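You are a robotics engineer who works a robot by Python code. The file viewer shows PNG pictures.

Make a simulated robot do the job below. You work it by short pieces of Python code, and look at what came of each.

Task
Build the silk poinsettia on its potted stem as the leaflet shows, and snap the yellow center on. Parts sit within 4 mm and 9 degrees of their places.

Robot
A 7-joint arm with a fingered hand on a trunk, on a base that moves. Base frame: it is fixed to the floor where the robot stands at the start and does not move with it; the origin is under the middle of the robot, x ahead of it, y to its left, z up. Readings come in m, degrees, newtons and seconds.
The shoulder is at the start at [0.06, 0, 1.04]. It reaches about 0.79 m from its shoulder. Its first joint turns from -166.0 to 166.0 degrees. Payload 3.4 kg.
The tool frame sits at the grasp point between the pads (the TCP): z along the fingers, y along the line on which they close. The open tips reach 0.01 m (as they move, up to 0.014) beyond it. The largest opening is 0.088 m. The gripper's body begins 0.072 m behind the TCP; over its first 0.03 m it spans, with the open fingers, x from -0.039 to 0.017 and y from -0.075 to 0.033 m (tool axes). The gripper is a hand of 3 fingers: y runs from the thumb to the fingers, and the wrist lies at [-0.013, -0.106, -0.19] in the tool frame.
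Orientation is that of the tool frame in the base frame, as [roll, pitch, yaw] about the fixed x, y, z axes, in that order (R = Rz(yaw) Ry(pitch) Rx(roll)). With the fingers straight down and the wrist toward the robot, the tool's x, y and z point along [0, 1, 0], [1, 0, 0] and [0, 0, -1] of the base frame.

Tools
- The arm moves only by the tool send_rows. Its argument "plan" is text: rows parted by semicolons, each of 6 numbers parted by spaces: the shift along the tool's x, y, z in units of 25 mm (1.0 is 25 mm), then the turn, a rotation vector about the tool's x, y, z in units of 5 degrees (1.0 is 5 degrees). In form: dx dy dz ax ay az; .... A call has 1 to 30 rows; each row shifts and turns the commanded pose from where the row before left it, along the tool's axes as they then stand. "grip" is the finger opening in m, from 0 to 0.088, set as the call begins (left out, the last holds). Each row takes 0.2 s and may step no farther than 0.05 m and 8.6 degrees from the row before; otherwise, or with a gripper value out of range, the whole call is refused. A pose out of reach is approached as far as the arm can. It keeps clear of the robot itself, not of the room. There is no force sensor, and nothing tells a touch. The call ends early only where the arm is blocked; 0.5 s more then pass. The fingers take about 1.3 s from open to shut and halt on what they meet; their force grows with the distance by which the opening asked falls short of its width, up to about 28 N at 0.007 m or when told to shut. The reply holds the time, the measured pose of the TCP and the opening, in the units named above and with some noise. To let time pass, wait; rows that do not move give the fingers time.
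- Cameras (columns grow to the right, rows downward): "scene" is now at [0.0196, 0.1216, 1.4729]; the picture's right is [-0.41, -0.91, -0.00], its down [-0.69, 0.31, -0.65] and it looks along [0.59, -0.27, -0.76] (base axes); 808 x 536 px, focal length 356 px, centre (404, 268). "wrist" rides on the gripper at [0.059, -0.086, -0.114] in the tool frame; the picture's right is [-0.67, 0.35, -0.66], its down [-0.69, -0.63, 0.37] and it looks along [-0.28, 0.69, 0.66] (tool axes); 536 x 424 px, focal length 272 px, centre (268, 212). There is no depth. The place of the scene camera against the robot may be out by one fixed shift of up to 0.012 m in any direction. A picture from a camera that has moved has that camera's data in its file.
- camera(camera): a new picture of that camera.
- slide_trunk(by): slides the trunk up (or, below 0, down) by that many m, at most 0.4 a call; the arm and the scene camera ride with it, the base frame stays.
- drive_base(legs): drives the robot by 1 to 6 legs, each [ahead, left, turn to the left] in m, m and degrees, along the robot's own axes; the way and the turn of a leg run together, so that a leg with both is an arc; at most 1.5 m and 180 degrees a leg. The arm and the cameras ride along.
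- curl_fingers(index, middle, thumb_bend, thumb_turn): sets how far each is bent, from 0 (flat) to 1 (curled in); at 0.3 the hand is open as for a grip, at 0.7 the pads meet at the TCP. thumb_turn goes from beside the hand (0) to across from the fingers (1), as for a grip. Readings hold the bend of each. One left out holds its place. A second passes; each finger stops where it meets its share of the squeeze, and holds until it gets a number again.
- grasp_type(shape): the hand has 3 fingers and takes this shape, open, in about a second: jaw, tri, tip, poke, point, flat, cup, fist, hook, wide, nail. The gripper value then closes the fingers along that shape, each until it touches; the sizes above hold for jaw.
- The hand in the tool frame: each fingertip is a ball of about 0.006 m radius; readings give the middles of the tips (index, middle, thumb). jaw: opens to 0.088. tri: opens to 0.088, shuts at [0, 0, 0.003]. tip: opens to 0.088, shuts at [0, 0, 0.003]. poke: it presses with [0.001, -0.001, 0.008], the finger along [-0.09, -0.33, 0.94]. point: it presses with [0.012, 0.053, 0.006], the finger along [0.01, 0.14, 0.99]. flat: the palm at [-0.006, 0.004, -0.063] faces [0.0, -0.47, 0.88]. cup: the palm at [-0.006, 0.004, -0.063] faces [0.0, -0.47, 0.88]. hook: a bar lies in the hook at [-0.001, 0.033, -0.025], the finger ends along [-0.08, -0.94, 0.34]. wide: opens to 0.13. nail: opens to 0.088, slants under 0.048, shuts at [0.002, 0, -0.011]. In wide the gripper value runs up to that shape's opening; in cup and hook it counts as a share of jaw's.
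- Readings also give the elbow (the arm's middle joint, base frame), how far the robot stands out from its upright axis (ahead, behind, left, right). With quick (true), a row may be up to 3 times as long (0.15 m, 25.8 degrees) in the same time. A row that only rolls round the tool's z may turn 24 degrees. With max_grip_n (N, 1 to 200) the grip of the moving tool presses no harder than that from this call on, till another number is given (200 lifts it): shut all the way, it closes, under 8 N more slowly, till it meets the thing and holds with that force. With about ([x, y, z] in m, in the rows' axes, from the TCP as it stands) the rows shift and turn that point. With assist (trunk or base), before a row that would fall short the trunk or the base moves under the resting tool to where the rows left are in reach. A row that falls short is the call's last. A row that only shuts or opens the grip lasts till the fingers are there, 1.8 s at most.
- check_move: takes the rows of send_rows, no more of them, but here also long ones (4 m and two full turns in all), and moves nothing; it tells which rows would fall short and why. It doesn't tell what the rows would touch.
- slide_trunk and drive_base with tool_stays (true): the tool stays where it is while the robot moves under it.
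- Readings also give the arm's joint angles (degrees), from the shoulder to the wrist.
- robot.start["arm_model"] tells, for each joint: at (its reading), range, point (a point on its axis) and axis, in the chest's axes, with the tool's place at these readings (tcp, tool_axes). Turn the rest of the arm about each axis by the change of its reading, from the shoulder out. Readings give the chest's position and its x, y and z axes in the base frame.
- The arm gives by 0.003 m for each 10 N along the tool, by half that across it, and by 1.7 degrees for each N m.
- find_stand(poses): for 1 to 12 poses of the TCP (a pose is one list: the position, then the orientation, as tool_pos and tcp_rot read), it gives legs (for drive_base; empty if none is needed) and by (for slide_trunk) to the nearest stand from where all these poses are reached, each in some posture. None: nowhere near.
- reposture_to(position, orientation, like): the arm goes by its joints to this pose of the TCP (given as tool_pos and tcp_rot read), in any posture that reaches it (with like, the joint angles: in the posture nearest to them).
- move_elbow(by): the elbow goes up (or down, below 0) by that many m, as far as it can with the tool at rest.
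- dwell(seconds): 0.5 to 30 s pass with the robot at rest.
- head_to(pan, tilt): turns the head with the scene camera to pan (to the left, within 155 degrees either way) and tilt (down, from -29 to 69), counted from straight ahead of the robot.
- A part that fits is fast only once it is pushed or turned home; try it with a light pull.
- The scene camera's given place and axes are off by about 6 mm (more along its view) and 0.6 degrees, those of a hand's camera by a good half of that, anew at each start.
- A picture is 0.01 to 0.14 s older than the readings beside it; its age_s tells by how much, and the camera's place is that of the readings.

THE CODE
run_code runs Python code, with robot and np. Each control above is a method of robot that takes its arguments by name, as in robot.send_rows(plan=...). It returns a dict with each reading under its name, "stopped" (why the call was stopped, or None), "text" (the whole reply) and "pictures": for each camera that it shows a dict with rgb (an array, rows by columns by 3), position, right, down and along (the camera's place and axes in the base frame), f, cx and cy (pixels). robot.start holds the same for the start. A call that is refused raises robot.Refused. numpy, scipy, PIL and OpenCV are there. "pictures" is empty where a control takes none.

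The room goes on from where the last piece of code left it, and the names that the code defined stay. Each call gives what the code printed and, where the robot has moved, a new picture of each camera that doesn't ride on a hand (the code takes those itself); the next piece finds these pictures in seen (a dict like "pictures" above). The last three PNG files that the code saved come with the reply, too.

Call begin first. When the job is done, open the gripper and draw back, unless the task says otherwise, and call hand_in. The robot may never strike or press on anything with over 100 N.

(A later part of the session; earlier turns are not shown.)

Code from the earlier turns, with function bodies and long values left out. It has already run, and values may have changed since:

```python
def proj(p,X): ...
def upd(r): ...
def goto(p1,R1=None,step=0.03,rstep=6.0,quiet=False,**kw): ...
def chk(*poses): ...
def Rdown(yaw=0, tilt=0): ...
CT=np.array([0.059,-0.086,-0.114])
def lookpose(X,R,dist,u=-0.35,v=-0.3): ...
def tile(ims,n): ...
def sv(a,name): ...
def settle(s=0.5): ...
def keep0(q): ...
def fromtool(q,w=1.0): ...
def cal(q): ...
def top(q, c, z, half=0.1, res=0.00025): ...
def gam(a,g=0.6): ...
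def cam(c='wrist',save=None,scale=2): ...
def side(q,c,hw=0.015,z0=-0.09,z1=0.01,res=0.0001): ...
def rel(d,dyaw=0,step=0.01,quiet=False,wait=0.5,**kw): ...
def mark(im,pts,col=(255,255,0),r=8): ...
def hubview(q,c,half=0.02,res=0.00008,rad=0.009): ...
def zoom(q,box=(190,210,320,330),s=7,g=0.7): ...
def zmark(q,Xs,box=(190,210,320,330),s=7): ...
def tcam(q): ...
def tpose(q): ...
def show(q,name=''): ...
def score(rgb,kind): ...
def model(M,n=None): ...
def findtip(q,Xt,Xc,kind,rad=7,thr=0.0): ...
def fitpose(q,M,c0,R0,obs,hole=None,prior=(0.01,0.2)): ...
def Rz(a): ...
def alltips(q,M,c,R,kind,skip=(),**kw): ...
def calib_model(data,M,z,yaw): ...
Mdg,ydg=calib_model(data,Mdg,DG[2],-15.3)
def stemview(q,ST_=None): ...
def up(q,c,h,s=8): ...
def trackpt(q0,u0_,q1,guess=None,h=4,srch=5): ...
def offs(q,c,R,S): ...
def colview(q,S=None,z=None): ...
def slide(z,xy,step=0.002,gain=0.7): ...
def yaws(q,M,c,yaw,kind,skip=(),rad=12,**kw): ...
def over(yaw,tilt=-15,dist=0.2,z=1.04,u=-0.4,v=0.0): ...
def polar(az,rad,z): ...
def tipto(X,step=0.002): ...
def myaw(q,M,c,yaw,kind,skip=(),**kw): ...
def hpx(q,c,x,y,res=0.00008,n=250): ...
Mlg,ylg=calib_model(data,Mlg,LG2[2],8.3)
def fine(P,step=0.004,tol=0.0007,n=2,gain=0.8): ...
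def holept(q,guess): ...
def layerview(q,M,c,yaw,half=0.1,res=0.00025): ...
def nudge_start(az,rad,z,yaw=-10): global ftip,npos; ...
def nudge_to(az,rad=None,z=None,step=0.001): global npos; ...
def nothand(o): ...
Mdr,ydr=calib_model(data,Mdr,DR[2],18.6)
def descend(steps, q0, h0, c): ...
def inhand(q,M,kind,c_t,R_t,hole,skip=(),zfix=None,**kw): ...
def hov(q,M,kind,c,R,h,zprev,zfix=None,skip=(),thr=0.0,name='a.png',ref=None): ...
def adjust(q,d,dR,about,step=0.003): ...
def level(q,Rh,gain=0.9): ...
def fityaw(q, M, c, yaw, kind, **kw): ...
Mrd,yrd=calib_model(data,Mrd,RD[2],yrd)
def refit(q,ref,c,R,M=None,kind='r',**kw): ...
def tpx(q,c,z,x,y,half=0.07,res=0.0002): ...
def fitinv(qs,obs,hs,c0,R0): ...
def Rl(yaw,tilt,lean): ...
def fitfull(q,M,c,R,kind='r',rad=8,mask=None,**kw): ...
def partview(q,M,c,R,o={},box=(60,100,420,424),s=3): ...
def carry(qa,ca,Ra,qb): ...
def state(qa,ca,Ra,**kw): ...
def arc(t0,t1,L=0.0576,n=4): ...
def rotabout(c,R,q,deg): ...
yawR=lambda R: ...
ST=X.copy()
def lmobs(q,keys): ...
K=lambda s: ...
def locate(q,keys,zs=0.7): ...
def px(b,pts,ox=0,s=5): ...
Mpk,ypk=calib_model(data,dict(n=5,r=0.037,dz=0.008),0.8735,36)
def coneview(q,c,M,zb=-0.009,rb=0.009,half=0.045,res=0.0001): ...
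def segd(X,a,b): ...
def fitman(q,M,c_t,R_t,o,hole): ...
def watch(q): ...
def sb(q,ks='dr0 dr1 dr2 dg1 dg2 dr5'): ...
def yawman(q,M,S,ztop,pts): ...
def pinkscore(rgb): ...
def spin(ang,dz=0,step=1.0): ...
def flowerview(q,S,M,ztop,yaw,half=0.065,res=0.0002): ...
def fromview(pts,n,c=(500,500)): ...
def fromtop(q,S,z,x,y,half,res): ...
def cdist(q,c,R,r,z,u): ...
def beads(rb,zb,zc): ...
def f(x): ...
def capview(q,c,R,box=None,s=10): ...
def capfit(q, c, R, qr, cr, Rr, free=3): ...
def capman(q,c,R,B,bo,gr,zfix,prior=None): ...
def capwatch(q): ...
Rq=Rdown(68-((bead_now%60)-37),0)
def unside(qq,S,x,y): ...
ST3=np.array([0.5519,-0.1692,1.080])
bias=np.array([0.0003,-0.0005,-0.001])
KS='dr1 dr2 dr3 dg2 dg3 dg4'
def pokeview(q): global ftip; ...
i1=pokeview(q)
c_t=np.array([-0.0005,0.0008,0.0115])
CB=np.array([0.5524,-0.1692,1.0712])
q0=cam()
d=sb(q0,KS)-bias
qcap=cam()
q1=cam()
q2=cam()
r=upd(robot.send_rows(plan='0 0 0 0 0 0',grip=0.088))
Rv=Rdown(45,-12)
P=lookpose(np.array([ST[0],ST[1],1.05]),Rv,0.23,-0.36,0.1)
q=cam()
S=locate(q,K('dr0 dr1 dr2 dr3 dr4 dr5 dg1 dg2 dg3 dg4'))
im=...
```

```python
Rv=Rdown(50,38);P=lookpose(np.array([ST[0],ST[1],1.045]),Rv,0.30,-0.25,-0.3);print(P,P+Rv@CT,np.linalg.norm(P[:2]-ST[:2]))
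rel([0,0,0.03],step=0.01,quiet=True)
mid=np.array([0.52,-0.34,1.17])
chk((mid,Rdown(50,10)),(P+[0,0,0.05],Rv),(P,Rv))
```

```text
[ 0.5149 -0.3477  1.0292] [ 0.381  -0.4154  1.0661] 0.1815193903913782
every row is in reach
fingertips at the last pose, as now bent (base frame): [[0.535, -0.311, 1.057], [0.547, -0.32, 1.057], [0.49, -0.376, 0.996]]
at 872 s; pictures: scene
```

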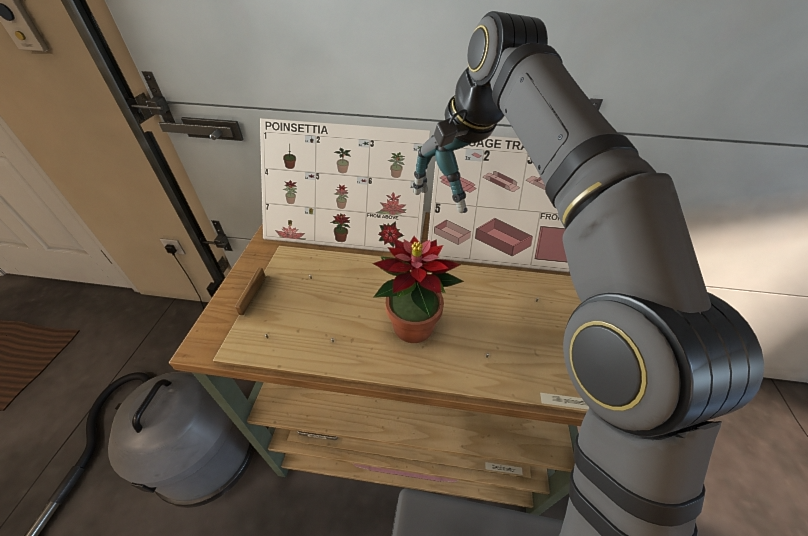

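```python
P=P+[-0.002,-0.022,0]
goto([0.52,-0.37,1.17],Rdown(50,10),step=0.012,rstep=2,quiet=True)
goto(P+[0,0,0.05],Rv,step=0.008,rstep=2,quiet=True)
goto(P,Rv,step=0.006,rstep=2);settle();q=cam()
im,rt=side(q,ST3,0.1,-0.13,0.03,0.0002)
im=gam(im,0.7)
for z in (1.0709,1.058,1.045,1.032,1.019,1.006): im=mark(im,[(440,(ST3[2]+0.03-z)/0.0002)],r=6)
sv(im,'a.png')
```

```text
t 880.7 pos [0.5123, -0.3687, 1.0296] rot [141.8, 0.3, 140.0] grip 0.083 J [30.8, 2.6, 1.8, 131.3, 86.8, 71.6, -132.2] stopped None
at 881 s; pictures: scene, a.png
```

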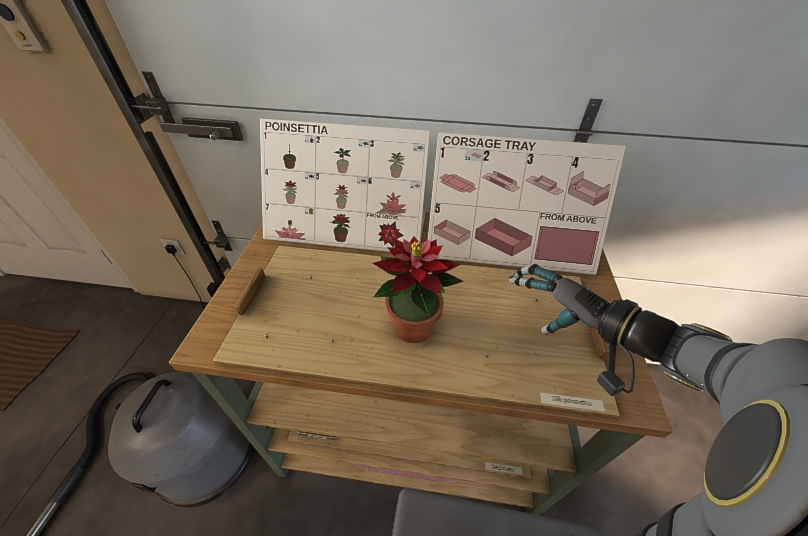

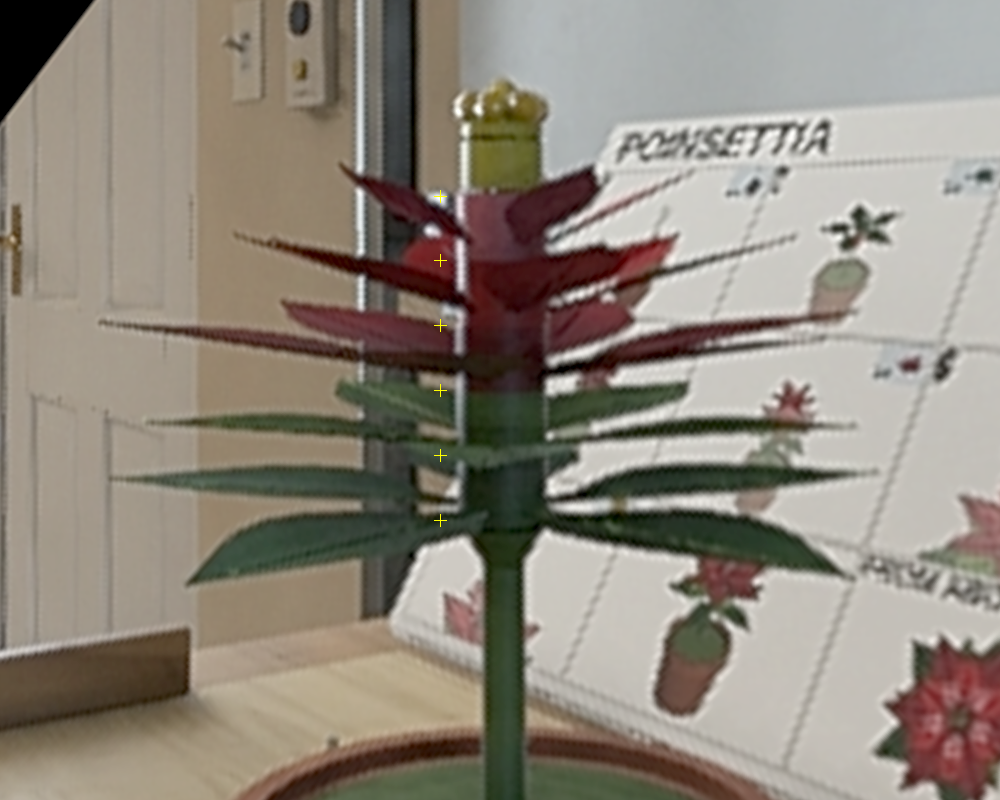

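```python
goto([0.52,-0.42,1.12],Rdown(50,20),step=0.01,rstep=2,quiet=True,grip=0.088)
goto([0.50,-0.48,1.17],Rdown(35,10),step=0.01,rstep=2);settle(2)
s_=cam('scene');u=proj(s_,np.array([ST[0],ST[1],1.0]))
sv(zoom(s_,(int(u[0])-80,int(u[1])-70,int(u[0])+80,int(u[1])+80),5,0.8),'a.png')
```

```text
t 886.8 pos [0.5005, -0.4798, 1.172] rot [170.0, 0.4, 125.1] grip 0.083 J [34.1, -6.2, -1.0, 96.5, 45.1, 75.1, -76.4] stopped None
at 889 s; pictures: scene, a.png
```

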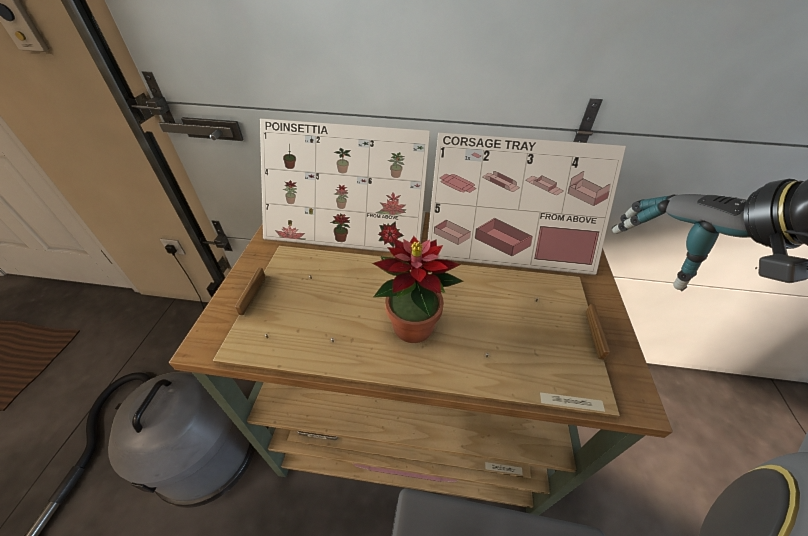

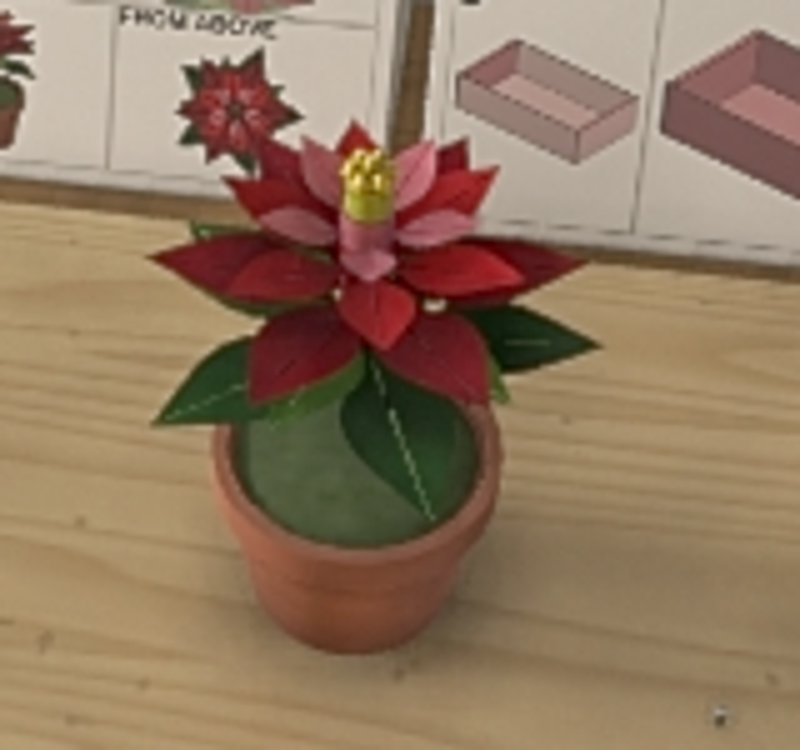

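Request:
hand_in()

```text
Handed in.
```

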